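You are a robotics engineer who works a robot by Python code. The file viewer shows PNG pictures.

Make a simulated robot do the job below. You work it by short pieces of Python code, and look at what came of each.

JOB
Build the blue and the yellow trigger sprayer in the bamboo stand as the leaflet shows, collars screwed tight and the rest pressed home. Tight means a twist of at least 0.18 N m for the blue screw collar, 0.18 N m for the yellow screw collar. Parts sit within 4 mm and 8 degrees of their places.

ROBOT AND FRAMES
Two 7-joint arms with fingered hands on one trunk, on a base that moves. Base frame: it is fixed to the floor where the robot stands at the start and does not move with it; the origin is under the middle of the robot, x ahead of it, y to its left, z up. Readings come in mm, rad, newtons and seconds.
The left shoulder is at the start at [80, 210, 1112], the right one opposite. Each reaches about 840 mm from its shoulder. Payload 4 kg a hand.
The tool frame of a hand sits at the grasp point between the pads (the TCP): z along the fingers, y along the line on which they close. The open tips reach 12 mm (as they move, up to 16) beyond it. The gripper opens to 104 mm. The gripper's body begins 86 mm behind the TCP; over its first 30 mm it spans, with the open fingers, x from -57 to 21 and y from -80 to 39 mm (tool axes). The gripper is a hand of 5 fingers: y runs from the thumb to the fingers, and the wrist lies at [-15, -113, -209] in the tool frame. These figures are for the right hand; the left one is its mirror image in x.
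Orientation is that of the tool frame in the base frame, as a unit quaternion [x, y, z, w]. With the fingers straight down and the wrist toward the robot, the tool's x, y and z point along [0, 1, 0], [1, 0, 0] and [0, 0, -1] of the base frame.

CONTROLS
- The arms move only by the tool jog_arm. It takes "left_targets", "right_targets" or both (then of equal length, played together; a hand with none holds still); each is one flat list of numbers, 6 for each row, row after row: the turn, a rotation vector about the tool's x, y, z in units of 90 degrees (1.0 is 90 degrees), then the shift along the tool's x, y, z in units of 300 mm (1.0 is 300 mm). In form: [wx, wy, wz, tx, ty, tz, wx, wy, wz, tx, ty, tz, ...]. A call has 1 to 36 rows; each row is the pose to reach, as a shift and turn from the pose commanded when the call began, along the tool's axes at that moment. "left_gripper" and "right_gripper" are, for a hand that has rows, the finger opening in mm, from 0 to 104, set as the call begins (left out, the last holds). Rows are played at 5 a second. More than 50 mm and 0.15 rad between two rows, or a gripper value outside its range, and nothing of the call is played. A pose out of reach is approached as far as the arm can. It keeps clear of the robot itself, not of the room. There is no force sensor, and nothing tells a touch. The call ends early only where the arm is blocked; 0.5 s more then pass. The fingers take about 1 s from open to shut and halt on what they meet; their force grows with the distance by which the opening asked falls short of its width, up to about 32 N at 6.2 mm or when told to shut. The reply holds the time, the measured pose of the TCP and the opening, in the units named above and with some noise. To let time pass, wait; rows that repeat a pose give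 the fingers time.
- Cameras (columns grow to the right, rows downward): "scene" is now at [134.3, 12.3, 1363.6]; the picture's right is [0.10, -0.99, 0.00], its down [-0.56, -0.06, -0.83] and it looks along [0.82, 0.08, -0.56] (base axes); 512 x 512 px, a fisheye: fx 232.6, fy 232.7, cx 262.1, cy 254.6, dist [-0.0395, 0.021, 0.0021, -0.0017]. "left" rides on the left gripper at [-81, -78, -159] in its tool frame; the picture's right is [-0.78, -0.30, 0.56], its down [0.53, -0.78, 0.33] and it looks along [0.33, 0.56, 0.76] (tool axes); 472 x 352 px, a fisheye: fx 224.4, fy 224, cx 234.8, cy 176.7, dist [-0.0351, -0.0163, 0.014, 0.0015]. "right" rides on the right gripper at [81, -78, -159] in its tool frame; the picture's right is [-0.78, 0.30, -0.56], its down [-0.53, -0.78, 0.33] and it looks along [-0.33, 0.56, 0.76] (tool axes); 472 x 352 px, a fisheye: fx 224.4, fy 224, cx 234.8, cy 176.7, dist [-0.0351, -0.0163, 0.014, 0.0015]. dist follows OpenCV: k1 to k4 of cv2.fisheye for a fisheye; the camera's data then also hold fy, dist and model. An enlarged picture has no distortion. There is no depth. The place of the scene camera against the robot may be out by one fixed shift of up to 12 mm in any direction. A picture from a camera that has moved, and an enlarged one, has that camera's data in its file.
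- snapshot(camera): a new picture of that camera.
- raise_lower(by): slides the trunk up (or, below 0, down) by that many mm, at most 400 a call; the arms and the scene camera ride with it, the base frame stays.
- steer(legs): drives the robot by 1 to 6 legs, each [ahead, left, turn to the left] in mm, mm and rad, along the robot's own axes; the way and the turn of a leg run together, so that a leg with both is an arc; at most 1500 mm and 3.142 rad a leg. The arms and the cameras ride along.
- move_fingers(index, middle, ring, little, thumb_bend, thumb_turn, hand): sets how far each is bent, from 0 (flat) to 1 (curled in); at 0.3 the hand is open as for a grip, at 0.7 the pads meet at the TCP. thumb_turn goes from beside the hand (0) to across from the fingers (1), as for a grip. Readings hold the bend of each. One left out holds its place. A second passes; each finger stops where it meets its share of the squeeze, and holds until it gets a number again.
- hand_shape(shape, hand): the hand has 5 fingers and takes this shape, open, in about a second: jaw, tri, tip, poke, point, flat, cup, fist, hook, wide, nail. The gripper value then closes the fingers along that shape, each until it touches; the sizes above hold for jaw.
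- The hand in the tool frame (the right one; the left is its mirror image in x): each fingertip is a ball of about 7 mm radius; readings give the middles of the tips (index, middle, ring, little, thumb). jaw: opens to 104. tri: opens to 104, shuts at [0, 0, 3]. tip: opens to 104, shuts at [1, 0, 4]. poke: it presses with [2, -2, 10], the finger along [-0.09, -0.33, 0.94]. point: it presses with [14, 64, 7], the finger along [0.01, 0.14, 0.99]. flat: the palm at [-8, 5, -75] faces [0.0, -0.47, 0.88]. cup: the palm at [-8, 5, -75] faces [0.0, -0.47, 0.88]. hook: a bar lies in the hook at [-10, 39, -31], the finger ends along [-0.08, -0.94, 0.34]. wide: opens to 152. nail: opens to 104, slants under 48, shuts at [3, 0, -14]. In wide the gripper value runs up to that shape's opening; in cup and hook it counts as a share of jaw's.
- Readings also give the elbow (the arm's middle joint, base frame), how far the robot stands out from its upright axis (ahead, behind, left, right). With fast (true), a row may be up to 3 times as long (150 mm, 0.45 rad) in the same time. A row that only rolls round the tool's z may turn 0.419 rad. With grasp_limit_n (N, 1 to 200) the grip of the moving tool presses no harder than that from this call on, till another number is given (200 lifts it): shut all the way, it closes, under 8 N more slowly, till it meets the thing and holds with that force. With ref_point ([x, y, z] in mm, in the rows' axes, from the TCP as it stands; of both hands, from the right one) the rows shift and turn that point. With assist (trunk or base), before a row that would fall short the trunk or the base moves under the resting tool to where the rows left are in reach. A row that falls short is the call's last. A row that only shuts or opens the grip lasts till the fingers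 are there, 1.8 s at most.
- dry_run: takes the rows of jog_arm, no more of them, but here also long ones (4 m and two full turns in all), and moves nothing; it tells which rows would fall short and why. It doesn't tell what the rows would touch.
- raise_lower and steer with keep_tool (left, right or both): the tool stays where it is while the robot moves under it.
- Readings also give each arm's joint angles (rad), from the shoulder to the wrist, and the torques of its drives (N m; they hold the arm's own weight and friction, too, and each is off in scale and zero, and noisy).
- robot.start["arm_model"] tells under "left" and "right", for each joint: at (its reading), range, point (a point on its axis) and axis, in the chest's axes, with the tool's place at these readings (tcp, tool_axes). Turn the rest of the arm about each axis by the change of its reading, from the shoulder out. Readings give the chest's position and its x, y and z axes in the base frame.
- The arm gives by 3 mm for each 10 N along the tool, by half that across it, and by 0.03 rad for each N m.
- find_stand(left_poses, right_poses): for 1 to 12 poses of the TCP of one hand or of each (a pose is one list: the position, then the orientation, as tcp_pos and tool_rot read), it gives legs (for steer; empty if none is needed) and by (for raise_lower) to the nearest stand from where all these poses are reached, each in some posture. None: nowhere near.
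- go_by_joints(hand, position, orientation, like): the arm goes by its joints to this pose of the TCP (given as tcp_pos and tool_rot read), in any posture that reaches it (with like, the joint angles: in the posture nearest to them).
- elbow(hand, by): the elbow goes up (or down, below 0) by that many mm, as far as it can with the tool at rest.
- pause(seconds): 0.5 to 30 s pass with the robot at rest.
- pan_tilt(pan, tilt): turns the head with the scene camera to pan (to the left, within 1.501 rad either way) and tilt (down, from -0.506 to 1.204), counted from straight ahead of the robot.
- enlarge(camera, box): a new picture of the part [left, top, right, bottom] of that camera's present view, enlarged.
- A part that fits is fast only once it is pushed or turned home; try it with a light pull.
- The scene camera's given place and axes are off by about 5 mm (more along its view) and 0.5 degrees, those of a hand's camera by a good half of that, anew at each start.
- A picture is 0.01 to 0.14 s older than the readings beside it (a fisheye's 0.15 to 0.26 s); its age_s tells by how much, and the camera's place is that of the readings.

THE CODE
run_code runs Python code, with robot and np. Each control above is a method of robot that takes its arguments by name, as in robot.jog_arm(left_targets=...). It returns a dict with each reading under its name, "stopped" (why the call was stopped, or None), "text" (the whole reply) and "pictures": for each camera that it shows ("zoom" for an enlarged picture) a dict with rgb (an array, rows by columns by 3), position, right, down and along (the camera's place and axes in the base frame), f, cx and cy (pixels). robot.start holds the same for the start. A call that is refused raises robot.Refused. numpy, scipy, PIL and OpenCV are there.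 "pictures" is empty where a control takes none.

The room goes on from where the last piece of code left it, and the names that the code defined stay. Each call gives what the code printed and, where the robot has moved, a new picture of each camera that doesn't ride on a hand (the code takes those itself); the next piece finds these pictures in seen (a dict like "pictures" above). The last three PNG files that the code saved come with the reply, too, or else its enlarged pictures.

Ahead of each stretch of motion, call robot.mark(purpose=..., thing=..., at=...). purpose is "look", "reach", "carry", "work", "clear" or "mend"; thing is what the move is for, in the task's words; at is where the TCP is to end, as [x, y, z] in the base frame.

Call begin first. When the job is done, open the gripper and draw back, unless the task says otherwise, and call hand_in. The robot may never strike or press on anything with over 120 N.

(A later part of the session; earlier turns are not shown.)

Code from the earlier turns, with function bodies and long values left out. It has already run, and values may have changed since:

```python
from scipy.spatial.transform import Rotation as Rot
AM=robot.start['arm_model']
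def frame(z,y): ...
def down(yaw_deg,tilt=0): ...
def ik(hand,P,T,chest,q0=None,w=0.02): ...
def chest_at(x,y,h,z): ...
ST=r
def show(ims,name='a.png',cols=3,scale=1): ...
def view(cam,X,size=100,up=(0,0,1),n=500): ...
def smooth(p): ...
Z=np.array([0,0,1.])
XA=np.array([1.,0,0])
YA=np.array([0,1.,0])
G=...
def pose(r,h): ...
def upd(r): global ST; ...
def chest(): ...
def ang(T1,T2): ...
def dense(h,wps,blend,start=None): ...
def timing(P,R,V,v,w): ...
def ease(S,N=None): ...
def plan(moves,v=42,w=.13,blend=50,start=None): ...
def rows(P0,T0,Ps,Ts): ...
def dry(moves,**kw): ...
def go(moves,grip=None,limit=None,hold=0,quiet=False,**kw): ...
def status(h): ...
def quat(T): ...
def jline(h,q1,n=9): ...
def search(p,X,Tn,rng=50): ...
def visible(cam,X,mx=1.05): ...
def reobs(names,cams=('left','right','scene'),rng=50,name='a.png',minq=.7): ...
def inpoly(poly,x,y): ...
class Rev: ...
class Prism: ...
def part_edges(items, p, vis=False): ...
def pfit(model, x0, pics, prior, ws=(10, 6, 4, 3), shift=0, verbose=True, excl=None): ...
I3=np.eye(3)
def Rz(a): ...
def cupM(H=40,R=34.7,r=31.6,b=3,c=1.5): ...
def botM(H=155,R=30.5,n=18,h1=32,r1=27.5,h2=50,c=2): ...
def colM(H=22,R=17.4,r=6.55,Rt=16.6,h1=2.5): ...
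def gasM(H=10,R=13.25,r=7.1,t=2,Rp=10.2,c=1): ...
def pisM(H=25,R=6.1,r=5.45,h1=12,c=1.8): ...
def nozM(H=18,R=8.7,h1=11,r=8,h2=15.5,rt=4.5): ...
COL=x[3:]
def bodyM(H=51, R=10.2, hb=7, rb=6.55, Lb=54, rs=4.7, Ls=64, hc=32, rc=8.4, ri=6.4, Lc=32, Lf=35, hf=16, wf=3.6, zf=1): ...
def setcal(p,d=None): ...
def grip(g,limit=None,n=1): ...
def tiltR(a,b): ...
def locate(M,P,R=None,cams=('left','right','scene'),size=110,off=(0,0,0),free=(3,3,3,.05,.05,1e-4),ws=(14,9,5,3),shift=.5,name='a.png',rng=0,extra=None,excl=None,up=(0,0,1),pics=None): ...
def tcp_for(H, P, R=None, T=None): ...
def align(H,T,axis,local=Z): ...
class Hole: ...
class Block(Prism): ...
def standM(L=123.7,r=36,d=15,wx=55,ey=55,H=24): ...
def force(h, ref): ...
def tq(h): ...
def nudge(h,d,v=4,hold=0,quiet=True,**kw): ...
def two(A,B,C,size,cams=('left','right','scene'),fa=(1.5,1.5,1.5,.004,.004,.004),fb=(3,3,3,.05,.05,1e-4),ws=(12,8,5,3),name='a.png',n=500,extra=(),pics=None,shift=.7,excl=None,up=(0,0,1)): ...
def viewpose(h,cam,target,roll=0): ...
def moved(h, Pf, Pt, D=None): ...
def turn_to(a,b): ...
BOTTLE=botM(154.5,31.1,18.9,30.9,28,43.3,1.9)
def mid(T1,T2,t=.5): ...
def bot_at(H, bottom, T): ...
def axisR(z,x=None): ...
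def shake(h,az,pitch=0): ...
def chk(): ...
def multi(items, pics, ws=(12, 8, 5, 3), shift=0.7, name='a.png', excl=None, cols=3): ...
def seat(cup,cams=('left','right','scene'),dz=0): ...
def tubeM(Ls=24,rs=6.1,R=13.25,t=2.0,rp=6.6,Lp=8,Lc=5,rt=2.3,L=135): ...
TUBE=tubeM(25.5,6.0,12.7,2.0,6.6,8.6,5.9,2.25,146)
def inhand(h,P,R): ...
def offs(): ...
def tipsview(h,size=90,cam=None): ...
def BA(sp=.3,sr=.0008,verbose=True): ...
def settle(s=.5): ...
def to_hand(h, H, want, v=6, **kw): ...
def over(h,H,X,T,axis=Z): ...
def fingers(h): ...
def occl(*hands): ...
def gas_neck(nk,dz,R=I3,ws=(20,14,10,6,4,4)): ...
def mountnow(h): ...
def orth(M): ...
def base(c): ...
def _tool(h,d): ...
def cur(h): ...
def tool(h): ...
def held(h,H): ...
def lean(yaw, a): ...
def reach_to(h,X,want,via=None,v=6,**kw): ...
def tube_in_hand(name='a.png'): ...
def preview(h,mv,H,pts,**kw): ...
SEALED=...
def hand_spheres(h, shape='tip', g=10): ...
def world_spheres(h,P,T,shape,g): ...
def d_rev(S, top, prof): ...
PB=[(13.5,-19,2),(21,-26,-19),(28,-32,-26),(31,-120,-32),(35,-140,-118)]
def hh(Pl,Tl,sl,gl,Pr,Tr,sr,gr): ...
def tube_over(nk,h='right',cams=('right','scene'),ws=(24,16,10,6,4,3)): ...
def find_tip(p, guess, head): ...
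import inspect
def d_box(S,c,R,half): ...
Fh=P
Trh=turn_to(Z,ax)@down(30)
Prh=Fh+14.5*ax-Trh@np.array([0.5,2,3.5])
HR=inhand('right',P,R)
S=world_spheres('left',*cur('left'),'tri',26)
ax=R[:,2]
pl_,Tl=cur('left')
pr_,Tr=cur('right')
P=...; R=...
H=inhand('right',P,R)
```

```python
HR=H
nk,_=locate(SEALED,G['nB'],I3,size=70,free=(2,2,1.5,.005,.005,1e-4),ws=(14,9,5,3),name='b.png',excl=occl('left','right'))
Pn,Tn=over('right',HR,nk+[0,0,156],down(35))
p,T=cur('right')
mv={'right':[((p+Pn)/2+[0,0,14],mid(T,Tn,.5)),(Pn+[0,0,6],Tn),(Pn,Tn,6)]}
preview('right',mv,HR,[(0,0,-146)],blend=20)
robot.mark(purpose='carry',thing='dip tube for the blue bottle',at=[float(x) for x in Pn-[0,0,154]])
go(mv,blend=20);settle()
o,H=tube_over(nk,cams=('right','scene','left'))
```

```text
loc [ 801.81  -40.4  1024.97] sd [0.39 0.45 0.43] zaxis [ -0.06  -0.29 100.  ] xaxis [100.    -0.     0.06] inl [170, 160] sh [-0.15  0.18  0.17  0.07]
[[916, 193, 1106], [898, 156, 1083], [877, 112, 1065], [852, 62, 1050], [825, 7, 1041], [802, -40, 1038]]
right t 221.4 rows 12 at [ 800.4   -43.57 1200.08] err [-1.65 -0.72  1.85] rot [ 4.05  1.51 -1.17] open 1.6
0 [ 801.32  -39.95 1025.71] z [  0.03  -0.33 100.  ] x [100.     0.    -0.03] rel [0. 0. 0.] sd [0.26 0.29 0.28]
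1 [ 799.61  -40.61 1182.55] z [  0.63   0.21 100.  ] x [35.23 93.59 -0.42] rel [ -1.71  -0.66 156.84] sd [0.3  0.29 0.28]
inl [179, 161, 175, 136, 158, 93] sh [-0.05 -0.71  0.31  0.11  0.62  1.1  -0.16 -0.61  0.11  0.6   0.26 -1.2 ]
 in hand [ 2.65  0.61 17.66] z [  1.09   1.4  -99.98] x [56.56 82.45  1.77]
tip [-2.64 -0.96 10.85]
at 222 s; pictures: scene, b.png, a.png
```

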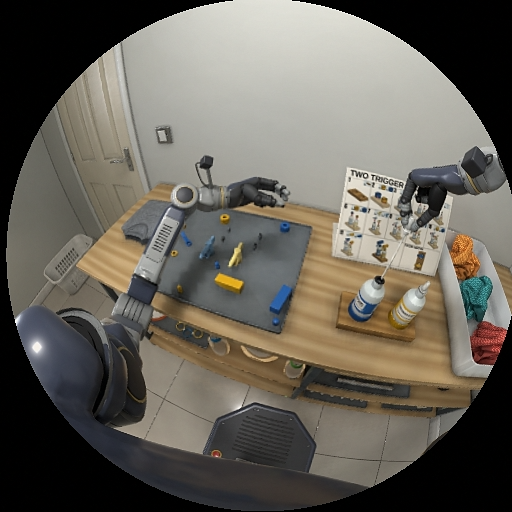

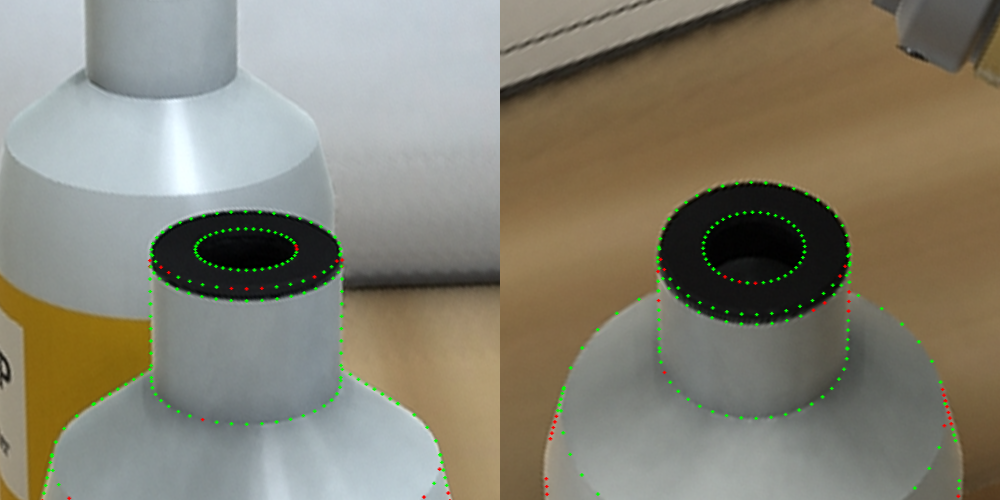

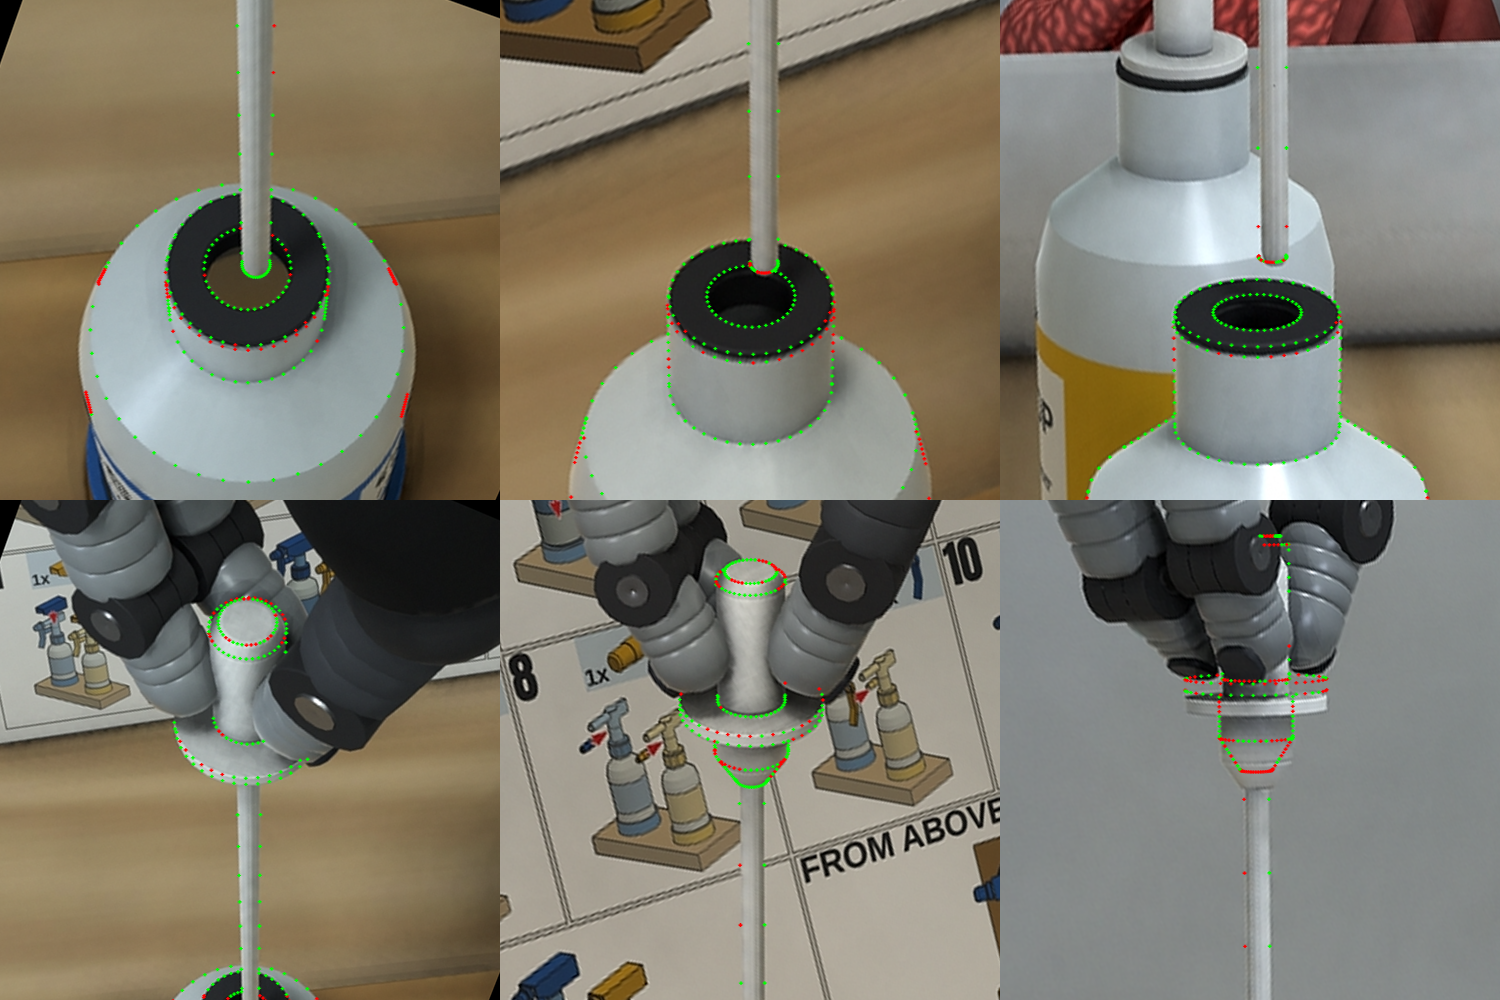

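```python
HR=H;nk=o[0][0]
p,T=cur('right')
go({'right':[(p+[2.6,1,-5],T,5),(p+[2.6,1,-13],T,5)]},blend=3);settle()
o,H=tube_over(nk,cams=('right','scene','left'))
```

```text
right t 222.9 rows 3 at [ 804.11  -41.85 1187.25] err [0.87 0.55 0.08] rot [ 0.05  0.14 -0.53] open 2.4
0 [ 801.33  -39.79 1025.15] z [  0.04  -0.33 100.  ] x [100.     0.    -0.04] rel [0. 0. 0.] sd [0.26 0.28 0.29]
1 [ 803.61  -38.95 1169.21] z [ 1.33 -0.21 99.99] x [35.29 93.57 -0.27] rel [  2.28   0.84 144.06] sd [0.3  0.29 0.29]
inl [177, 168, 159, 141, 162, 143] sh [-0.37 -0.72  0.53 -0.36  0.56  0.53 -0.46 -0.7   0.49 -0.1   0.37  1.17]
 in hand [ 2.34  0.97 18.23] z [  0.33   1.74 -99.98] x [56.56 82.45  1.62]
tip [ 0.34  1.15 -1.92]
at 223 s; pictures: scene, a.png
```

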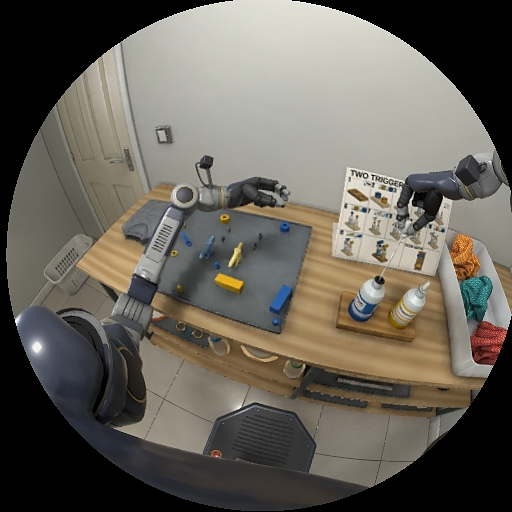

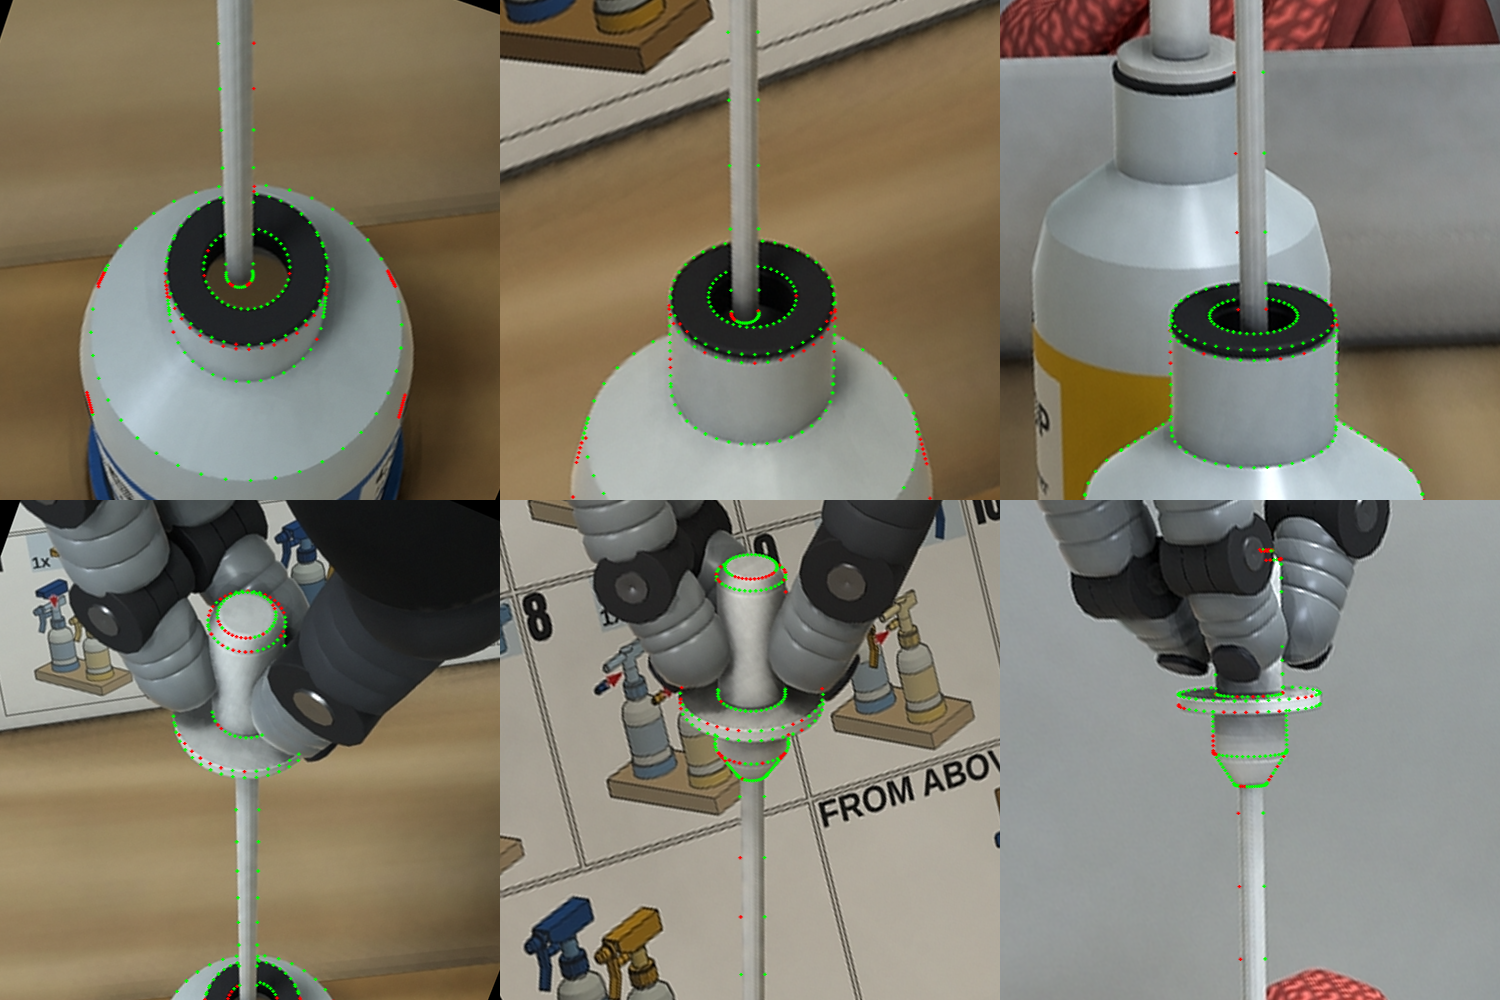

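```python
HR=H;nk=o[0][0]+[0,0,.5]
p,T=cur('right');Pn,Tn=over('right',HR,nk+[0,0,16],T)
go({'right':[(p+[-.5,-.3,-22],T,12),(Pn+[0,0,30],Tn,24),(Pn,Tn,12)]},blend=15);settle()
o,H=tube_over(nk,cams=('right','scene','left'))
```

```text
right t 225.7 rows 9 at [ 801.93  -42.3  1060.03] err [0.29 0.19 0.18] rot [-3.25 -4.84 -0.54] open 2.4
0 [ 801.25  -39.27 1025.64] z [ -0.02  -0.2  100.  ] x [100.    -0.     0.02] rel [0. 0. 0.] sd [0.33 0.37 0.32]
1 [ 801.67  -39.6  1041.56] z [  0.7    0.01 100.  ] x [35.29 93.57 -0.25] rel [ 0.43 -0.33 15.92] sd [0.34 0.37 0.31]
inl [207, 243, 256] sh [-0.6  -0.71  0.79 -0.23  0.39  0.82]
 in hand [ 2.11  0.89 18.58] z [ -0.6    2.53 -99.97] x [56.56 82.45  1.75]
tip [  -0.6    -0.34 -130.08]
at 226 s; pictures: scene, a.png
```

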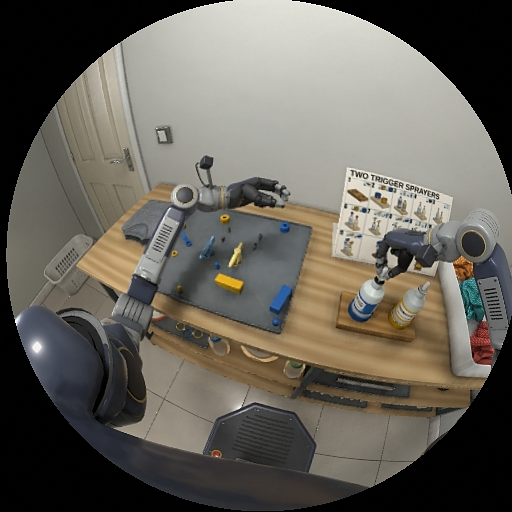

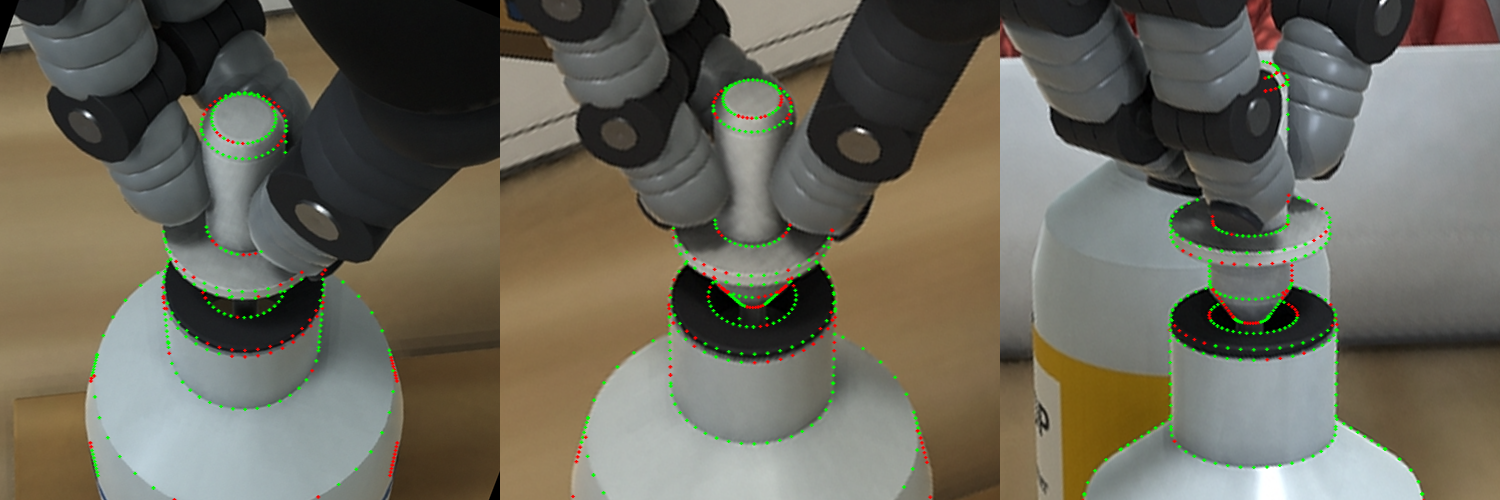

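```python
HR=H;nk=o[0][0]
p,T=cur('right');t0=tq('right')
robot.mark(purpose='work',thing='dip tube for the blue bottle',at=[float(x) for x in p+[-.4,.3,-20]])
go({'right':[(p+[-.4,.3,-5],T,4),(p+[-.4,.3,-25],T,4.5)]},blend=3,hold=1)
print(force('right',t0))
pics=[view(c,nk+[0,0,6],55) for c in('right','scene','left')]
o=multi([(SEALED,nk,I3,(1.5,1.5,1,.005,.005,1e-4)),(TUBE,nk+[0,0,1.8],I3,(1,1,1,.02,.02,1e-4))],pics,ws=(14,9,6,4,3),shift=.6,excl=occl('right'),cols=3)
```

```text
right t 227.9 rows 8 at [ 802.43  -43.19 1043.2 ] err [ 1.   -1.48  8.08] rot [  3.79 -10.16   0.26] open 2.7
[-0.06  0.44 17.69]
0 [ 802.17  -40.25 1025.96] z [ -0.03  -0.44 100.  ] x [100.    -0.     0.03] rel [0. 0. 0.] sd [0.32 0.36 0.31]
1 [ 802.06  -39.89 1028.02] z [-2.59 -0.58 99.96] x [99.97 -0.01  2.59] rel [-0.11  0.35  2.06] sd [0.32 0.36 0.31]
inl [103, 134, 124] sh [ 0.14 -0.52  0.42  0.38 -0.45 -0.19]
at 228 s; pictures: scene, a.png
```

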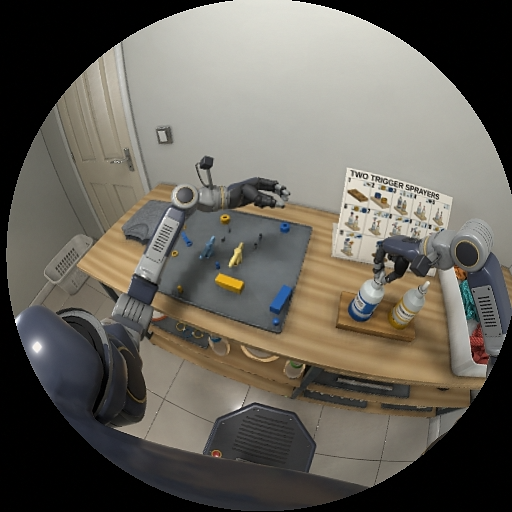

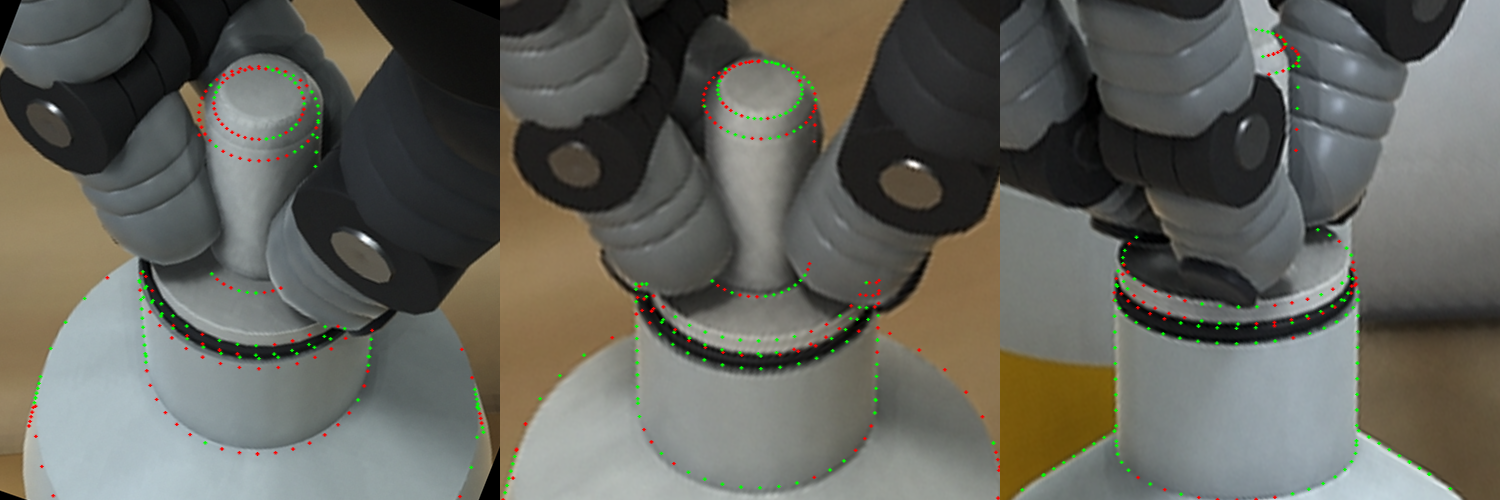

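```python
G['nB']=np.array([801.6,-39.8,1025.9]);G['nY']=np.array([796.5,-163.5,1026.1])
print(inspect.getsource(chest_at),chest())
def sweep(h,P,Ts,ch,q0):
    out=[];q=q0
    for k,T in Ts:
        r=ik(h,P,T,ch,q);q=r[0];out.append((k,r))
        print('  ',k,r[0],'err %.1f %.3f'%(r[1],r[2]),'elbow',r[3][3].round())
    return out
q0=ik('left',G['nY'],down(-50),chest(),[0.5,1.2,-1,1.6,1.1,-1.2,1.0])[0]
for n in('nY','nB'):
    print(n);sweep('left',G[n],[(a,down(a)) for a in(-50,-20,0,20,40,60)],chest(),q0);sweep('left',G[n],[(a,down(a)) for a in(-80,-100,-120,-140,-160)],chest(),q0)
for n,azs in(('nY',(55,)),('nB',(35,45,55))):
    for az in azs:
        print(n,az);sweep('right',np.r_[G[n][:2],962],[(pt,shake('right',az,pt)) for pt in(0,15,30)],chest(),ST['right_joint angles'])
print(BOTTLE.prof if hasattr(BOTTLE,'prof') else vars(BOTTLE).keys(),COL,PB)
```

```text
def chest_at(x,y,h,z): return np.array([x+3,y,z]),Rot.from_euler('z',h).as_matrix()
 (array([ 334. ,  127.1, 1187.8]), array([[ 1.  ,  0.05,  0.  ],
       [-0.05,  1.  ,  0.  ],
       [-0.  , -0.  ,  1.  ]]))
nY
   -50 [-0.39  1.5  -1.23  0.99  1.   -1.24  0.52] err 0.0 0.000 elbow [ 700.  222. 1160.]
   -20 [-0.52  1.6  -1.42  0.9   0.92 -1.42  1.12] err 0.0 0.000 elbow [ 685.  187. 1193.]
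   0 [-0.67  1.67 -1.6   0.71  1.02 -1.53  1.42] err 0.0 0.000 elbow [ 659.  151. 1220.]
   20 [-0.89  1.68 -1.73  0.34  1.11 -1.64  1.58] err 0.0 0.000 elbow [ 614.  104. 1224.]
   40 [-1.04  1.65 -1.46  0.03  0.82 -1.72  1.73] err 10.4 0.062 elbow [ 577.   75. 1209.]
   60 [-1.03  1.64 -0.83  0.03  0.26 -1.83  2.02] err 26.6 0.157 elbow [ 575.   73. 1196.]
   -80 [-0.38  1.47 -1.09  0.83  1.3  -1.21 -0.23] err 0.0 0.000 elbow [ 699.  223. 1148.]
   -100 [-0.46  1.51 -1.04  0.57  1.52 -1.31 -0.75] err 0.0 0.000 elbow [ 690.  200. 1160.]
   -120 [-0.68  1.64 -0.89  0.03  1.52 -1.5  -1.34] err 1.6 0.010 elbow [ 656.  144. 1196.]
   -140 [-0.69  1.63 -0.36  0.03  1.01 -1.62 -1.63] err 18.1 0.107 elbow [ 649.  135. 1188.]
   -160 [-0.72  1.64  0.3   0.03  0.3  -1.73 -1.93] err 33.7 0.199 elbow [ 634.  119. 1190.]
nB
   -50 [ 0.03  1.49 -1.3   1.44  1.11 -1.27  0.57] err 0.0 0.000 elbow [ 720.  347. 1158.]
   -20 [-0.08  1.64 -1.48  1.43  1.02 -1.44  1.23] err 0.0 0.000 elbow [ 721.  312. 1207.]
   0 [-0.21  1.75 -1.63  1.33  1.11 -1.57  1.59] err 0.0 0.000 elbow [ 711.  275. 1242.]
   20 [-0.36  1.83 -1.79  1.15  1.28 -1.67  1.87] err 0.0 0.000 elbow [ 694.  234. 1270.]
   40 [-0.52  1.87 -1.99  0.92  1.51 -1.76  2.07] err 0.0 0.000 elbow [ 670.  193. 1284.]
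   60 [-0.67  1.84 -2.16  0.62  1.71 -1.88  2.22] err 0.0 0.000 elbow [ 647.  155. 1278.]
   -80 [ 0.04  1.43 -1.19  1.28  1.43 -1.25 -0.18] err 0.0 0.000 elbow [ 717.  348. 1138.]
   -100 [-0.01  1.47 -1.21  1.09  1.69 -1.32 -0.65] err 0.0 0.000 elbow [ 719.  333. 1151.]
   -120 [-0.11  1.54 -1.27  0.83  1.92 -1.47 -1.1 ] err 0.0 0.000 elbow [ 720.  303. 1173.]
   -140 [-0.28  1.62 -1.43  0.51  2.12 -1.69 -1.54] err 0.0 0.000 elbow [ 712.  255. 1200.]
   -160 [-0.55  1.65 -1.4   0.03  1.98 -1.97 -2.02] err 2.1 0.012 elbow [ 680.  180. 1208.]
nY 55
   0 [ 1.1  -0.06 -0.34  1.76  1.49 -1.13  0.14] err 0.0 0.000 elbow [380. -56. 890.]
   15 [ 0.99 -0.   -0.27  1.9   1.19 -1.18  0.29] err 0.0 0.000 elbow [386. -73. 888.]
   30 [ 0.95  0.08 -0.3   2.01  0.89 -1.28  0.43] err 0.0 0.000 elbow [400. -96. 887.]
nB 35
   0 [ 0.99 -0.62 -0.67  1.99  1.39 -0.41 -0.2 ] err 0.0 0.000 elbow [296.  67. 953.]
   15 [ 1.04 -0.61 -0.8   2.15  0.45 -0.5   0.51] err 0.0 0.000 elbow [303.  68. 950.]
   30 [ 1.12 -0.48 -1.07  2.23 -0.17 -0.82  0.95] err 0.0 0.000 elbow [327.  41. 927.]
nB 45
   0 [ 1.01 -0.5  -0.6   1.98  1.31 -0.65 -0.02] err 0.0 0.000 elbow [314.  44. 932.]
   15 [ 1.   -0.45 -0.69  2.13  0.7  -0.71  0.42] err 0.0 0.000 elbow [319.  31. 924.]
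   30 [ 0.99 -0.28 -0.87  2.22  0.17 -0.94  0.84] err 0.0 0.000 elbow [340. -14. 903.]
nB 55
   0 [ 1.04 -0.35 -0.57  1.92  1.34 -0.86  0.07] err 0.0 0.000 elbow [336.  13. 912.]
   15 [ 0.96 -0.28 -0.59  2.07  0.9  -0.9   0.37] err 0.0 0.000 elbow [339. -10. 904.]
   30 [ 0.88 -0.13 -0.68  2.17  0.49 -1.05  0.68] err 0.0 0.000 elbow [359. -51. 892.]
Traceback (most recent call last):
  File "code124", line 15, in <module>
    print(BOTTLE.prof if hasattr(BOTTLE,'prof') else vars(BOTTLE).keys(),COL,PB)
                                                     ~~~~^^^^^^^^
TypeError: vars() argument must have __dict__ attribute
at 228 s; pictures: none, as the robot has not moved
```

```python
YW=-0.06;FX=Rz(YW)@XA;FY=Rz(YW)@YA
def thumbdown(pitch=0,roll=0):
    T=Rz(YW)@frame(np.array([np.cos(np.radians(pitch)),0,-np.sin(np.radians(pitch))]),np.array([0,-1.,0]))
    return Rot.from_rotvec(FX*np.radians(roll)).as_matrix()@T
nY,nB=G['nY'],G['nB']
QL=np.array([0.3,1.3,-1.1,1.4,1.1,-1.2,0.5]);QR=np.array([0.7,1.0,-.7,1.7,1.3,-1.2,0.3])
KEY={'twY+':('left',nY,down(15)),'twY-':('left',nY,down(-115)),'twB+':('left',nB,down(30)),'twB-':('left',nB,down(-120)),
 'hY':('right',np.r_[nY[:2],962],shake('right',55,10)),'hB':('right',np.r_[nB[:2],962],shake('right',45,15)),
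 'ycol':('left',[1096,458,880],down(15)),'bcol':('left',[1104,229,880],down(15)),'bbody':('left',[921,440,900],down(-94)),
 'ytr':('left',[887,569,872],down(150)),'btr':('left',[946,541,872],down(115)),'ynoz':('left',[1025,604,878],down(30)),
 'pisY':('left',nY+[-45,3,25],thumbdown(15)),'pisB':('left',nB+[-45,3,25],thumbdown(15)),'trY':('left',nY+[-65,3,48],thumbdown(0,30)),'trB':('left',nB+[-65,3,48],thumbdown(0,25)),
 'pumpY':('right',nY+[0,0,45],down(86)),'pumpB':('right',nB+[0,0,45],down(86))}
print(thumbdown(0,30))
def evalbase(b,keys=None):
    ch=chest_at(*b);print('base',b)
    for k,(h,P,T) in KEY.items():
        if keys and k not in keys: continue
        best=None
        for j7 in(-1.8,0.5,1.8):
            q0=(QL if h=='left' else QR).copy();q0[6]=j7
            r=ik(h,P,T,ch,q0);rg=np.array(AM[h]['range']);mg=np.minimum(r[0]-rg[:,0],rg[:,1]-r[0]).min()
            sc=r[1]+r[2]*200-min(mg,.4)
            if best is None or sc<best[0]-.02: best=(sc,r,mg)
        sc,r,mg=best;print('  %-6s'%k,r[0],'err %.1f mg %.2f'%(r[1],mg),'elb',r[3][3].round(),'d %.0f'%np.linalg.norm(r[3][3][:2]-ch[0][:2]))
for b in[(333.7,122,-.047,1181),(315,70,-.35,1181)]: evalbase(b)
```

```text
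[[-0.03 -0.05  1.  ]
 [-0.5  -0.86 -0.06]
 [ 0.87 -0.5  -0.  ]]
base (333.7, 122, -0.047, 1181)
  twY+   [-0.8   1.71 -1.72  0.51  1.13 -1.63  1.58] err 0.0 mg 0.38 elb [ 636.  118. 1226.] d 299
  twY-   [-0.57  1.58 -0.99  0.28  1.6  -1.46 -1.14] err 0.0 mg 0.24 elb [ 678.  166. 1175.] d 344
  twB+   [-0.42  1.87 -1.87  1.07  1.39 -1.73  1.98] err 0.0 mg 0.28 elb [ 686.  214. 1276.] d 361
  twB-   [-0.09  1.54 -1.25  0.86  1.91 -1.49 -1.08] err 0.0 mg 0.52 elb [ 723.  303. 1166.] d 427
  hY     [ 0.98 -0.04 -0.25  1.89  1.27 -1.16  0.27] err 0.0 mg 0.68 elb [385. -68. 882.] d 196
  hB     [ 1.09 -0.5  -0.75  2.16  0.68 -0.75  0.38] err 0.0 mg 0.41 elb [326.  44. 925.] d 79
  ycol   [ 0.37  1.23 -0.61  0.42  0.45 -0.95  0.21] err 0.0 mg 0.39 elb [ 683.  427. 1068.] d 462
  bcol   [-0.03  1.29 -0.77  0.33  0.34 -1.01  0.69] err 0.0 mg 0.29 elb [ 708.  317. 1085.] d 420
  bbody  [ 0.71  1.41 -1.46  0.5   2.02 -1.64 -1.81] err 0.0 mg 0.37 elb [ 645.  523. 1132.] d 506
  ytr    [ 0.47  1.45 -1.99  0.27  1.53 -1.85  2.43] err 0.0 mg 0.16 elb [ 688.  467. 1154.] d 492
  btr    [ 0.46  1.45 -1.84  0.45  1.2  -1.66  2.09] err 0.0 mg 0.34 elb [ 690.  463. 1152.] d 491
  ynoz   [ 0.6   1.09 -0.37  0.65  0.2  -1.07  0.21] err 0.0 mg 0.61 elb [ 639.  469. 1028.] d 460
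  pisY   [-0.42  1.02 -1.22  1.59 -0.23 -1.24 -0.25] err 0.0 mg 0.77 elb [ 658.  231. 1020.] d 339
  pisB   [-0.04  0.68 -1.2   2.02 -0.26 -1.21 -0.58] err 0.0 mg 0.54 elb [609. 329. 945.] d 342
  trY    [-0.49  1.27 -1.4   1.55  0.03 -1.46 -0.63] err 0.0 mg 0.54 elb [ 679.  197. 1091.] d 351
  trB    [-0.14  0.86 -1.29  2.04 -0.23 -1.47 -0.9 ] err 0.0 mg 0.53 elb [648. 304. 983.] d 361
  pumpY  [ 1.03  1.64 -1.3   1.31  2.18 -1.62 -1.16] err 0.0 mg 0.39 elb [ 529. -366. 1197.] d 524
  pumpB  [ 0.8   1.58 -1.22  1.46  2.03 -1.49 -0.83] err 0.0 mg 0.51 elb [ 589. -330. 1176.] d 518
base (315, 70, -0.35, 1181)
  twY+   [-0.15  1.85 -1.79  1.18  1.3  -1.7   1.89] err 0.0 mg 0.31 elb [ 723.  118. 1269.] d 408
  twY-   [ 0.17  1.48 -1.19  1.02  1.77 -1.41 -0.83] err 0.0 mg 0.60 elb [ 759.  203. 1148.] d 460
  twB+   [ 0.17  1.94 -1.76  1.54  1.42 -1.78  2.17] err 0.0 mg 0.23 elb [ 739.  208. 1293.] d 444
  twB-   [ 0.54  1.51 -1.29  1.3   1.97 -1.46 -0.98] err 0.0 mg 0.55 elb [ 752.  316. 1158.] d 499
  hY     [ 0.63  0.1  -0.62  1.77  1.1  -0.77  0.47] err 0.0 mg 0.80 elb [ 318. -174.  881.] d 244
  hB     [ 0.26  0.03 -0.82  1.89 -0.15 -0.56  1.58] err 0.0 mg 0.67 elb [ 307. -165.  881.] d 235
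  ycol   [ 0.82  1.15 -0.35  0.55  0.34 -1.02 -0.03] err 0.0 mg 0.51 elb [ 696.  365. 1041.] d 480
  bcol   [ 0.68  1.24 -1.23  0.8   0.67 -1.08  0.78] err 0.0 mg 0.76 elb [ 722.  350. 1080.] d 492
  bbody  [ 1.13  1.44 -1.57  0.41  2.1  -1.73 -2.  ] err 0.0 mg 0.27 elb [ 659.  463. 1143.] d 520
  ytr    [ 0.97  1.45 -1.94  0.31  1.41 -1.79  2.3 ] err 0.0 mg 0.22 elb [ 695.  427. 1154.] d 519
  btr    [ 1.    1.46 -1.82  0.59  1.12 -1.6   2.01] err 0.0 mg 0.40 elb [ 688.  435. 1153.] d 520
  ynoz   [ 1.16  1.21 -0.81  0.55  0.67 -0.96  0.12] err 0.0 mg 0.51 elb [ 641.  449. 1063.] d 498
  pisY   [-0.01  0.66 -1.1   1.97 -0.4  -1.32 -0.54] err 0.0 mg 0.59 elb [633. 193. 939.] d 339
  pisB   [ 0.56  0.19 -1.25  2.35 -0.29 -1.13 -1.04] err 0.0 mg 0.21 elb [508. 269. 886.] d 275
  trY    [-0.04  1.6  -1.74  1.94  0.29 -1.63 -0.23] err 0.0 mg 0.37 elb [ 746.  143. 1196.] d 434
  trB    [ 0.46  0.91 -1.59  2.37 -0.24 -1.62 -0.8 ] err 0.0 mg 0.19 elb [695. 285. 998.] d 434
  pumpY  [ 0.38  1.64 -1.29  0.98  2.08 -1.6  -1.15] err 0.0 mg 0.40 elb [ 529. -369. 1198.] d 487
  pumpB  [ 0.14  1.6  -1.22  1.04  1.93 -1.5  -0.91] err 0.0 mg 0.50 elb [ 574. -314. 1182.] d 461
at 228 s; pictures: none, as the robot has not moved
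```

```python
for b in[(305,85,-.27,1181),(300,90,-.3,1170)]: evalbase(b,['twY+','twY-','hY','hB','ycol','bbody','ytr','pisB','trB','pumpY'])
print(COL,PB)
for az in(35,40,45,50):
  for pt in(0,10,20):
    for g in(85,):
        P=np.r_[nB[:2],960];T=shake('right',az,pt);S=world_spheres('right',P,T,'jaw',g)
        print(az,pt,'to yellow %.1f'%d_rev(S,nY,PB).min(),'to blue %.1f'%d_rev(S,nB,PB).min(),'low %.0f'%(S[:,2]-S[:,3]).min())
print({k:ST[k] for k in ST if 'stand' in k or 'out' in k or 'base' in k})
```

```text
base (305, 85, -0.27, 1181)
  twY+   [-0.31  1.81 -1.79  0.99  1.26 -1.67  1.78] err 0.0 mg 0.34 elb [ 691.  121. 1256.] d 385
  twY-   [-0.03  1.52 -1.17  0.79  1.77 -1.42 -0.94] err 0.0 mg 0.58 elb [ 729.  193. 1158.] d 435
  hY     [ 0.72  0.1  -0.56  1.77  1.15 -0.83  0.43] err 0.0 mg 0.80 elb [ 325. -156.  881.] d 242
  hB     [ 0.86 -0.05 -1.23  1.93  0.02 -0.55  1.35] err 0.0 mg 0.64 elb [ 301. -129.  882.] d 214
  ycol   [ 0.68  1.23 -0.5   0.4   0.44 -0.94  0.05] err 0.0 mg 0.36 elb [ 688.  385. 1066.] d 485
  bbody  [ 0.95  1.43 -1.5   0.32  2.05 -1.73 -1.98] err 0.0 mg 0.27 elb [ 657.  467. 1139.] d 517
  ytr    [ 0.74  1.41 -1.76  0.12  1.24 -1.81  2.25] err 0.1 mg 0.08 elb [ 694.  417. 1138.] d 509
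  pisB   [ 0.44  0.48 -1.29  2.24 -0.24 -1.18 -0.78] err 0.0 mg 0.33 elb [567. 307. 913.] d 341
  trB    [ 0.26  0.61 -1.3   2.26 -0.32 -1.45 -1.13] err 0.0 mg 0.31 elb [607. 282. 934.] d 358
  pumpY  [ 0.5   1.65 -1.3   1.    2.1  -1.61 -1.17] err 0.0 mg 0.39 elb [ 527. -362. 1199.] d 498
base (300, 90, -0.3, 1170)
  twY+   [-0.29  1.82 -1.78  0.97  1.27 -1.68  1.76] err 0.0 mg 0.33 elb [ 690.  122. 1250.] d 388
  twY-   [-0.01  1.54 -1.17  0.78  1.78 -1.44 -0.93] err 0.0 mg 0.57 elb [ 729.  192. 1154.] d 438
  hY     [ 0.69  0.16 -0.58  1.75  1.13 -0.82  0.49] err 0.0 mg 0.82 elb [ 324. -168.  871.] d 259
  hB     [ 0.27  0.05 -0.7   1.92 -0.01 -0.6   1.45] err 0.0 mg 0.65 elb [ 309. -146.  870.] d 236
  ycol   [ 0.74  1.25 -0.61  0.43  0.53 -0.96  0.08] err 0.0 mg 0.39 elb [ 687.  395. 1062.] d 491
  bbody  [ 0.99  1.45 -1.52  0.35  2.08 -1.74 -1.96] err 0.0 mg 0.27 elb [ 655.  471. 1135.] d 519
  ytr    [ 0.79  1.44 -1.86  0.17  1.35 -1.83  2.27] err 0.1 mg 0.14 elb [ 692.  424. 1139.] d 513
  pisB   [ 0.39  0.5  -1.2   2.24 -0.22 -1.22 -0.8 ] err 0.0 mg 0.32 elb [573. 298. 904.] d 341
  trB    [ 0.31  1.56 -1.74  2.26  0.14 -1.57 -0.23] err 0.0 mg 0.30 elb [ 738.  289. 1171.] d 479
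  pumpY  [ 0.43  1.68 -1.31  0.91  2.12 -1.64 -1.21] err 0.0 mg 0.36 elb [ 524. -349. 1198.] d 491
[20.56 17.81  6.62 17.01  3.1 ] [(13.5, -19, 2), (21, -26, -19), (28, -32, -26), (31, -120, -32), (35, -140, -118)]
35 0 to yellow -9.5 to blue 36.5 low 895
35 10 to yellow -9.5 to blue 35.9 low 913
35 20 to yellow -9.5 to blue 33.6 low 918
40 0 to yellow -9.5 to blue 36.5 low 895
40 10 to yellow -9.5 to blue 35.9 low 913
40 20 to yellow -9.5 to blue 33.6 low 918
45 0 to yellow -9.5 to blue 36.5 low 895
45 10 to yellow -9.5 to blue 35.9 low 913
45 20 to yellow -9.5 to blue 33.6 low 918
50 0 to yellow -7.8 to blue 36.5 low 895
50 10 to yellow -9.5 to blue 35.9 low 913
50 20 to yellow -9.5 to blue 33.6 low 918
{"right joints allow a turn about the tool's z of": [2.793, -2.967], 'stands out': [660.0, 270.0, 440.0, 521.0]}
at 228 s; pictures: none, as the robot has not moved
```

```python
print(nB,nY,P)
print(world_spheres('right',np.zeros(3),I3,'jaw',85).round())
```

```text
[ 801.6  -39.8 1025.9] [ 796.5 -163.5 1026.1] [801.6 -39.8 960. ]
[[ -15.  -60. -138.   42.]
 [ -15.  -85. -172.   40.]
 [ -15. -113. -209.   50.]
 [  81.  -78. -167.   26.]
 [  45.  -75. -160.   12.]
 [   3.  -40. -118.   17.]
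 [   3.  -16. -108.   17.]
 [   3.    8.  -98.   17.]
 [   3.   32.  -88.   17.]
 [ -18.  -40. -118.   17.]
 [ -18.  -16. -108.   17.]
 [ -18.    8.  -98.   17.]
 [ -18.   32.  -88.   17.]
 [ -40.  -40. -118.   17.]
 [ -40.  -16. -108.   17.]
 [ -40.    8.  -98.   17.]
 [ -40.   32.  -88.   17.]
 [   6.   85.    4.    8.]
 [   6.   85.   -4.    8.]
 [   6.   85.  -12.    8.]
 [   6.   85.  -25.    8.]
 [   6.   85.  -38.    9.]
 [   6.   69.  -52.   10.]
 [   6.   54.  -67.   10.]
 [ -11.   85.    4.    8.]
 [ -11.   85.   -4.    8.]
 [ -11.   85.  -12.    8.]
 [ -11.   85.  -25.    8.]
 [ -11.   85.  -38.    9.]
 [ -11.   69.  -52.   10.]
 [ -11.   54.  -67.   10.]
 [ -28.   85.   -0.    8.]
 [ -28.   85.   -8.    8.]
 [ -28.   85.  -16.    8.]
 [ -28.   85.  -29.    8.]
 [ -28.   85.  -42.    9.]
 [ -28.   69.  -55.   10.]
 [ -28.   54.  -68.   10.]
 [ -43.   85.  -16.    8.]
 [ -43.   85.  -24.    8.]
 [ -43.   85.  -32.    8.]
 [ -43.   85.  -45.    8.]
 [ -43.   85.  -58.    9.]
 [ -43.   69.  -66.   10.]
 [ -43.   54.  -74.   10.]
 [   0.  -85.    3.    8.]
 [   0.  -83.   -6.    8.]
 [   0.  -81.  -15.   10.]
 [   0.  -73.  -30.   10.]
 [   0.  -65.  -45.   12.]
 [   0.  -51.  -67.   16.]
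 [   0.  -36.  -88.   18.]]
at 228 s; pictures: none, as the robot has not moved
```

```python
gy=lambda op: op/2+7.5
def WS(h,P,T,shape,op): return world_spheres(h,P,T,shape,gy(op))
for az in(40,45,50):
  for pt in(0,10,20):
        T=shake('right',az,pt);P=np.r_[nB[:2],962];S=WS('right',P,T,'jaw',84)
        print(az,pt,'to yellow %.1f'%d_rev(S,nY,PB).min(),'to blue %.1f'%d_rev(S,nB,PB).min(),'low %.0f'%(S[:,2]-S[:,3]).min(),'approach',[round(d_rev(WS('right',P-T[:,2]*s,T,'jaw',84),nY,PB).min()) for s in(20,40,60,80)])
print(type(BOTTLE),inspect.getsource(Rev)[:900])
for k in('BOT','BOTP','BP'):
    if k in globals(): print(k,globals()[k])
print(vars(BOTTLE[0]).keys() if isinstance(BOTTLE,(list,tuple)) else None)
```

```text
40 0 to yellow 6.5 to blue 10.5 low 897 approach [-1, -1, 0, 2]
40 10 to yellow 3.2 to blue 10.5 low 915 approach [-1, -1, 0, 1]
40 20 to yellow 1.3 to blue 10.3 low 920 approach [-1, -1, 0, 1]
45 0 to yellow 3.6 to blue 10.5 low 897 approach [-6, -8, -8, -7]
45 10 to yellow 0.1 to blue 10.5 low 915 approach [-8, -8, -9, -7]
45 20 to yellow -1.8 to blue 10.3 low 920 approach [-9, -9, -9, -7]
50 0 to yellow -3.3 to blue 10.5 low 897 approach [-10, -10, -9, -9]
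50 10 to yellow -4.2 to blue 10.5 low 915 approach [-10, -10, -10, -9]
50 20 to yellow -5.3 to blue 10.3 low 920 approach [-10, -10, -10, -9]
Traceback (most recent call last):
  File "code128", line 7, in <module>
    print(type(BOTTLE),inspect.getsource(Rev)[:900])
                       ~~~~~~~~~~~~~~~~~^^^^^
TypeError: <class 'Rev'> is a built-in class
at 228 s; pictures: none, as the robot has not moved
```

```python
for az in(25,30,35):
  for pt in(10,):
        T=shake('right',az,pt);P=np.r_[nB[:2],962];S=WS('right',P,T,'jaw',80)
        print(az,pt,'to yellow %.1f'%d_rev(S,nY,PB).min(),'to blue %.1f'%d_rev(S,nB,PB).min(),'low %.0f'%(S[:,2]-S[:,3]).min(),'approach',[round(d_rev(WS('right',P-T[:,2]*s,T,'jaw',80),nY,PB).min()) for s in(20,40,60,80)])
KEY['hB']=('right',np.r_[nB[:2],962],shake('right',33,10))
KEY['hB25']=('right',np.r_[nB[:2],962],shake('right',33,25))
KEY['hY']=('right',np.r_[nY[:2],962],shake('right',45,10))
for b in[(305,85,-.27,1181),(310,40,-.3,1181),(300,50,-.4,1181),(300,0,-.25,1181)]: evalbase(b,['twY+','twY-','hY','hB','hB25','ycol','bcol','bbody','ytr','pisB'])
```

```text
25 10 to yellow 18.7 to blue 8.8 low 915 approach [18, 21, 22, 26]
30 10 to yellow 13.0 to blue 8.8 low 915 approach [13, 14, 16, 19]
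35 10 to yellow 8.1 to blue 8.8 low 915 approach [8, 7, 9, 11]
base (305, 85, -0.27, 1181)
  twY+   [-0.31  1.81 -1.79  0.99  1.26 -1.67  1.78] err 0.0 mg 0.34 elb [ 691.  121. 1256.] d 385
  twY-   [-0.03  1.52 -1.17  0.79  1.77 -1.42 -0.94] err 0.0 mg 0.58 elb [ 729.  193. 1158.] d 435
  hY     [ 0.77 -0.02 -0.67  1.86  0.9  -0.65  0.59] err 0.0 mg 0.70 elb [ 305. -127.  881.] d 212
  hB     [ 1.21 -0.71 -1.24  1.88  0.35 -0.33  0.44] err 0.0 mg 0.44 elb [289.  58. 958.] d 33
  ycol   [ 0.68  1.23 -0.5   0.4   0.44 -0.94  0.05] err 0.0 mg 0.36 elb [ 688.  385. 1066.] d 485
  bcol   [ 0.37  1.18 -0.72  0.59  0.3  -1.09  0.61] err 0.0 mg 0.55 elb [ 707.  306. 1053.] d 456
  bbody  [ 0.95  1.43 -1.5   0.32  2.05 -1.73 -1.98] err 0.0 mg 0.27 elb [ 657.  467. 1139.] d 517
  ytr    [ 0.74  1.41 -1.76  0.12  1.24 -1.81  2.25] err 0.1 mg 0.08 elb [ 694.  417. 1138.] d 509
  pisB   [ 0.44  0.48 -1.29  2.24 -0.24 -1.18 -0.78] err 0.0 mg 0.33 elb [567. 307. 913.] d 341
  hB25   [ 1.29 -0.63 -1.51  1.96 -0.41 -0.64  1.04] err 0.0 mg 0.52 elb [305.  38. 939.] d 47
base (310, 40, -0.3, 1181)
  twY+   [-1.16  1.22  0.77  1.25 -1.33 -1.65  0.67] err 0.0 mg 0.35 elb [ 467.  -60. 1064.] d 183
  twY-   [ 0.18  1.5  -1.22  1.04  1.82 -1.41 -0.87] err 0.0 mg 0.59 elb [ 747.  200. 1154.] d 463
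  hY     [ 0.93 -0.1  -0.98  1.9   0.72 -0.57  0.69] err 0.0 mg 0.67 elb [ 296. -153.  883.] d 194
  hB     [ 0.99 -0.26 -1.58  1.82  2.2   0.49 -1.01] err 0.0 mg 0.66 elb [ 285. -118.  891.] d 160
  ycol   [ 0.76  1.28 -0.44  0.29  0.48 -0.9  -0.1 ] err 0.0 mg 0.26 elb [ 697.  350. 1078.] d 494
  bcol   [ 0.37  1.06 -0.23  0.7  -0.02 -1.14  0.37] err 0.0 mg 0.66 elb [ 700.  240. 1018.] d 435
  bbody  [ 0.91  1.44 -1.16  0.03  1.68 -1.84 -2.18] err 1.6 mg 0.00 elb [ 681.  402. 1136.] d 516
  ytr    [ 0.81  1.4  -1.38  0.03  0.84 -1.74  2.14] err 3.9 mg 0.00 elb [ 697.  377. 1128.] d 511
  pisB   [ 0.67  0.09 -1.23  2.39 -0.13 -1.07 -1.23] err 0.0 mg 0.18 elb [463. 242. 882.] d 251
  hB25   [ 1.21 -0.66 -1.59  1.89 -0.67 -0.61  1.28] err 0.0 mg 0.49 elb [294.  -3. 944.] d 47
base (300, 50, -0.4, 1181)
  twY+   [-0.    1.86 -1.76  1.29  1.29 -1.7   1.91] err 0.0 mg 0.31 elb [ 726.  117. 1270.] d 429
  twY-   [ 0.31  1.49 -1.22  1.09  1.82 -1.41 -0.85] err 0.0 mg 0.60 elb [ 754.  203. 1152.] d 476
  hY     [ 0.37  0.08 -0.6   1.79  0.66 -0.51  0.87] err 0.0 mg 0.78 elb [ 289. -188.  881.] d 238
  hB     [-0.08  0.15 -0.8   1.74  2.26  0.71 -0.73] err 0.0 mg 0.60 elb [ 319. -199.  883.] d 249
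  ycol   [ 0.96  1.3  -0.96  0.36  0.91 -0.88 -0.01] err 0.0 mg 0.32 elb [ 689.  378. 1092.] d 507
  bcol   [ 0.77  1.5  -1.88  0.75 -1.89  0.83 -2.26] err 0.0 mg 0.66 elb [ 728.  337. 1169.] d 513
  bbody  [ 1.03  1.44 -1.25  0.04  1.76 -1.85 -2.18] err 0.4 mg 0.01 elb [ 684.  402. 1137.] d 519
  ytr    [ 0.92  1.4  -1.42  0.03  0.87 -1.74  2.13] err 2.3 mg 0.00 elb [ 702.  376. 1128.] d 515
  pisB   [ 0.48  0.01 -0.93  2.41 -0.14 -1.06 -1.31] err 0.0 mg 0.15 elb [445. 227. 882.] d 227
  hB25   [-0.2   0.29 -0.72  1.8  -0.58 -1.05  2.04] err 0.0 mg 0.76 elb [ 361. -202.  890.] d 258
base (300, 0, -0.25, 1181)
  twY+   [-1.17  1.2   0.8   1.34 -1.32 -1.63  0.56] err 0.0 mg 0.38 elb [ 456.  -90. 1059.] d 178
  twY-   [ 0.22  1.51 -1.24  1.05  1.87 -1.44 -0.93] err 0.0 mg 0.57 elb [ 729.  193. 1157.] d 467
  hY     [ 1.22 -0.3  -1.22  1.91  0.63 -0.59  0.57] err 0.0 mg 0.64 elb [ 298. -132.  896.] d 132
  hB     [ 0.03  0.16 -0.99  1.76  2.13  0.9  -0.58] err 0.0 mg 0.74 elb [ 356. -250.  883.] d 256
  ycol   [ 0.7   1.39 -0.67  0.03  0.8  -0.74 -0.23] err 10.2 mg 0.00 elb [ 688.  321. 1114.] d 501
  bcol   [ 0.38  1.15 -0.27  0.52  0.06 -1.04  0.31] err 0.0 mg 0.48 elb [ 694.  222. 1043.] d 449
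  bbody  [ 0.89  1.45 -0.66  0.03  1.16 -1.79 -2.21] err 16.2 mg 0.00 elb [ 660.  368. 1130.] d 513
  ytr    [ 0.79  1.4  -0.93  0.03  0.37 -1.66  2.11] err 17.4 mg 0.00 elb [ 674.  347. 1120.] d 508
  pisB   [ 0.52  0.01 -0.88  2.41  0.13 -1.06 -1.49] err 0.0 mg 0.15 elb [416. 195. 882.] d 226
  hB25   [ 1.24 -0.62 -1.72  1.82  2.23  0.66 -1.58] err 0.0 mg 0.53 elb [292. -54. 936.] d 55
at 228 s; pictures: none, as the robot has not moved
```

```python
def dryw(h,wps):
    P=np.array([w[0] for w in wps],float);T=np.array([w[1] for w in wps])
    r=robot.dry_run(**{h+'_targets':rows(*cur(h),P,T).ravel().tolist()});print(r['text'][:900]);return r
p,T=cur('right')
for pt in(10,25):
  TY=shake('right',50,pt);TB=shake('right',33,pt);HY=np.r_[nY[:2],962];HB=np.r_[nB[:2],962]
  r=dryw('right',[(p+[0,0,45],T),(HY-TY[:,2]*90+[0,0,60],TY),(HY-TY[:,2]*60,TY),(HY,TY),(HY-TY[:,2]*55,TY),(HB-TB[:,2]*55,TB),(HB,TB)])
print(r.keys())
fs=lambda P,T: list(map(float,P))+list(map(float,Rot.from_matrix(T).as_quat()))
TB=shake('right',33,10)
print(robot.find_stand(right_poses=[fs(HB,TB),fs(HB-TB[:,2]*55,TB)],left_poses=[fs(nB,down(20)),fs(nB,down(-110))])['text'])
```

```text
every row is in reach
right fingertips at the last pose, as now bent (base frame): [[809.0, -43.0, 961.0], [804.0, -44.0, 943.0], [740.0, -74.0, 940.0], [734.0, -77.0, 929.0], [797.0, -30.0, 952.0]]
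every row is in reach
right fingertips at the last pose, as now bent (base frame): [[811.0, -42.0, 959.0], [802.0, -45.0, 943.0], [740.0, -74.0, 958.0], [731.0, -79.0, 950.0], [797.0, -30.0, 951.0]]
dict_keys(['stopped', 'text', 'every row is in reach', 'right fingertips at the last pose, as now bent (base frame)', 'pictures'])
legs: [[0.0, 0.0, -0.262]]
by: 0.0
at 228 s; pictures: scene
```

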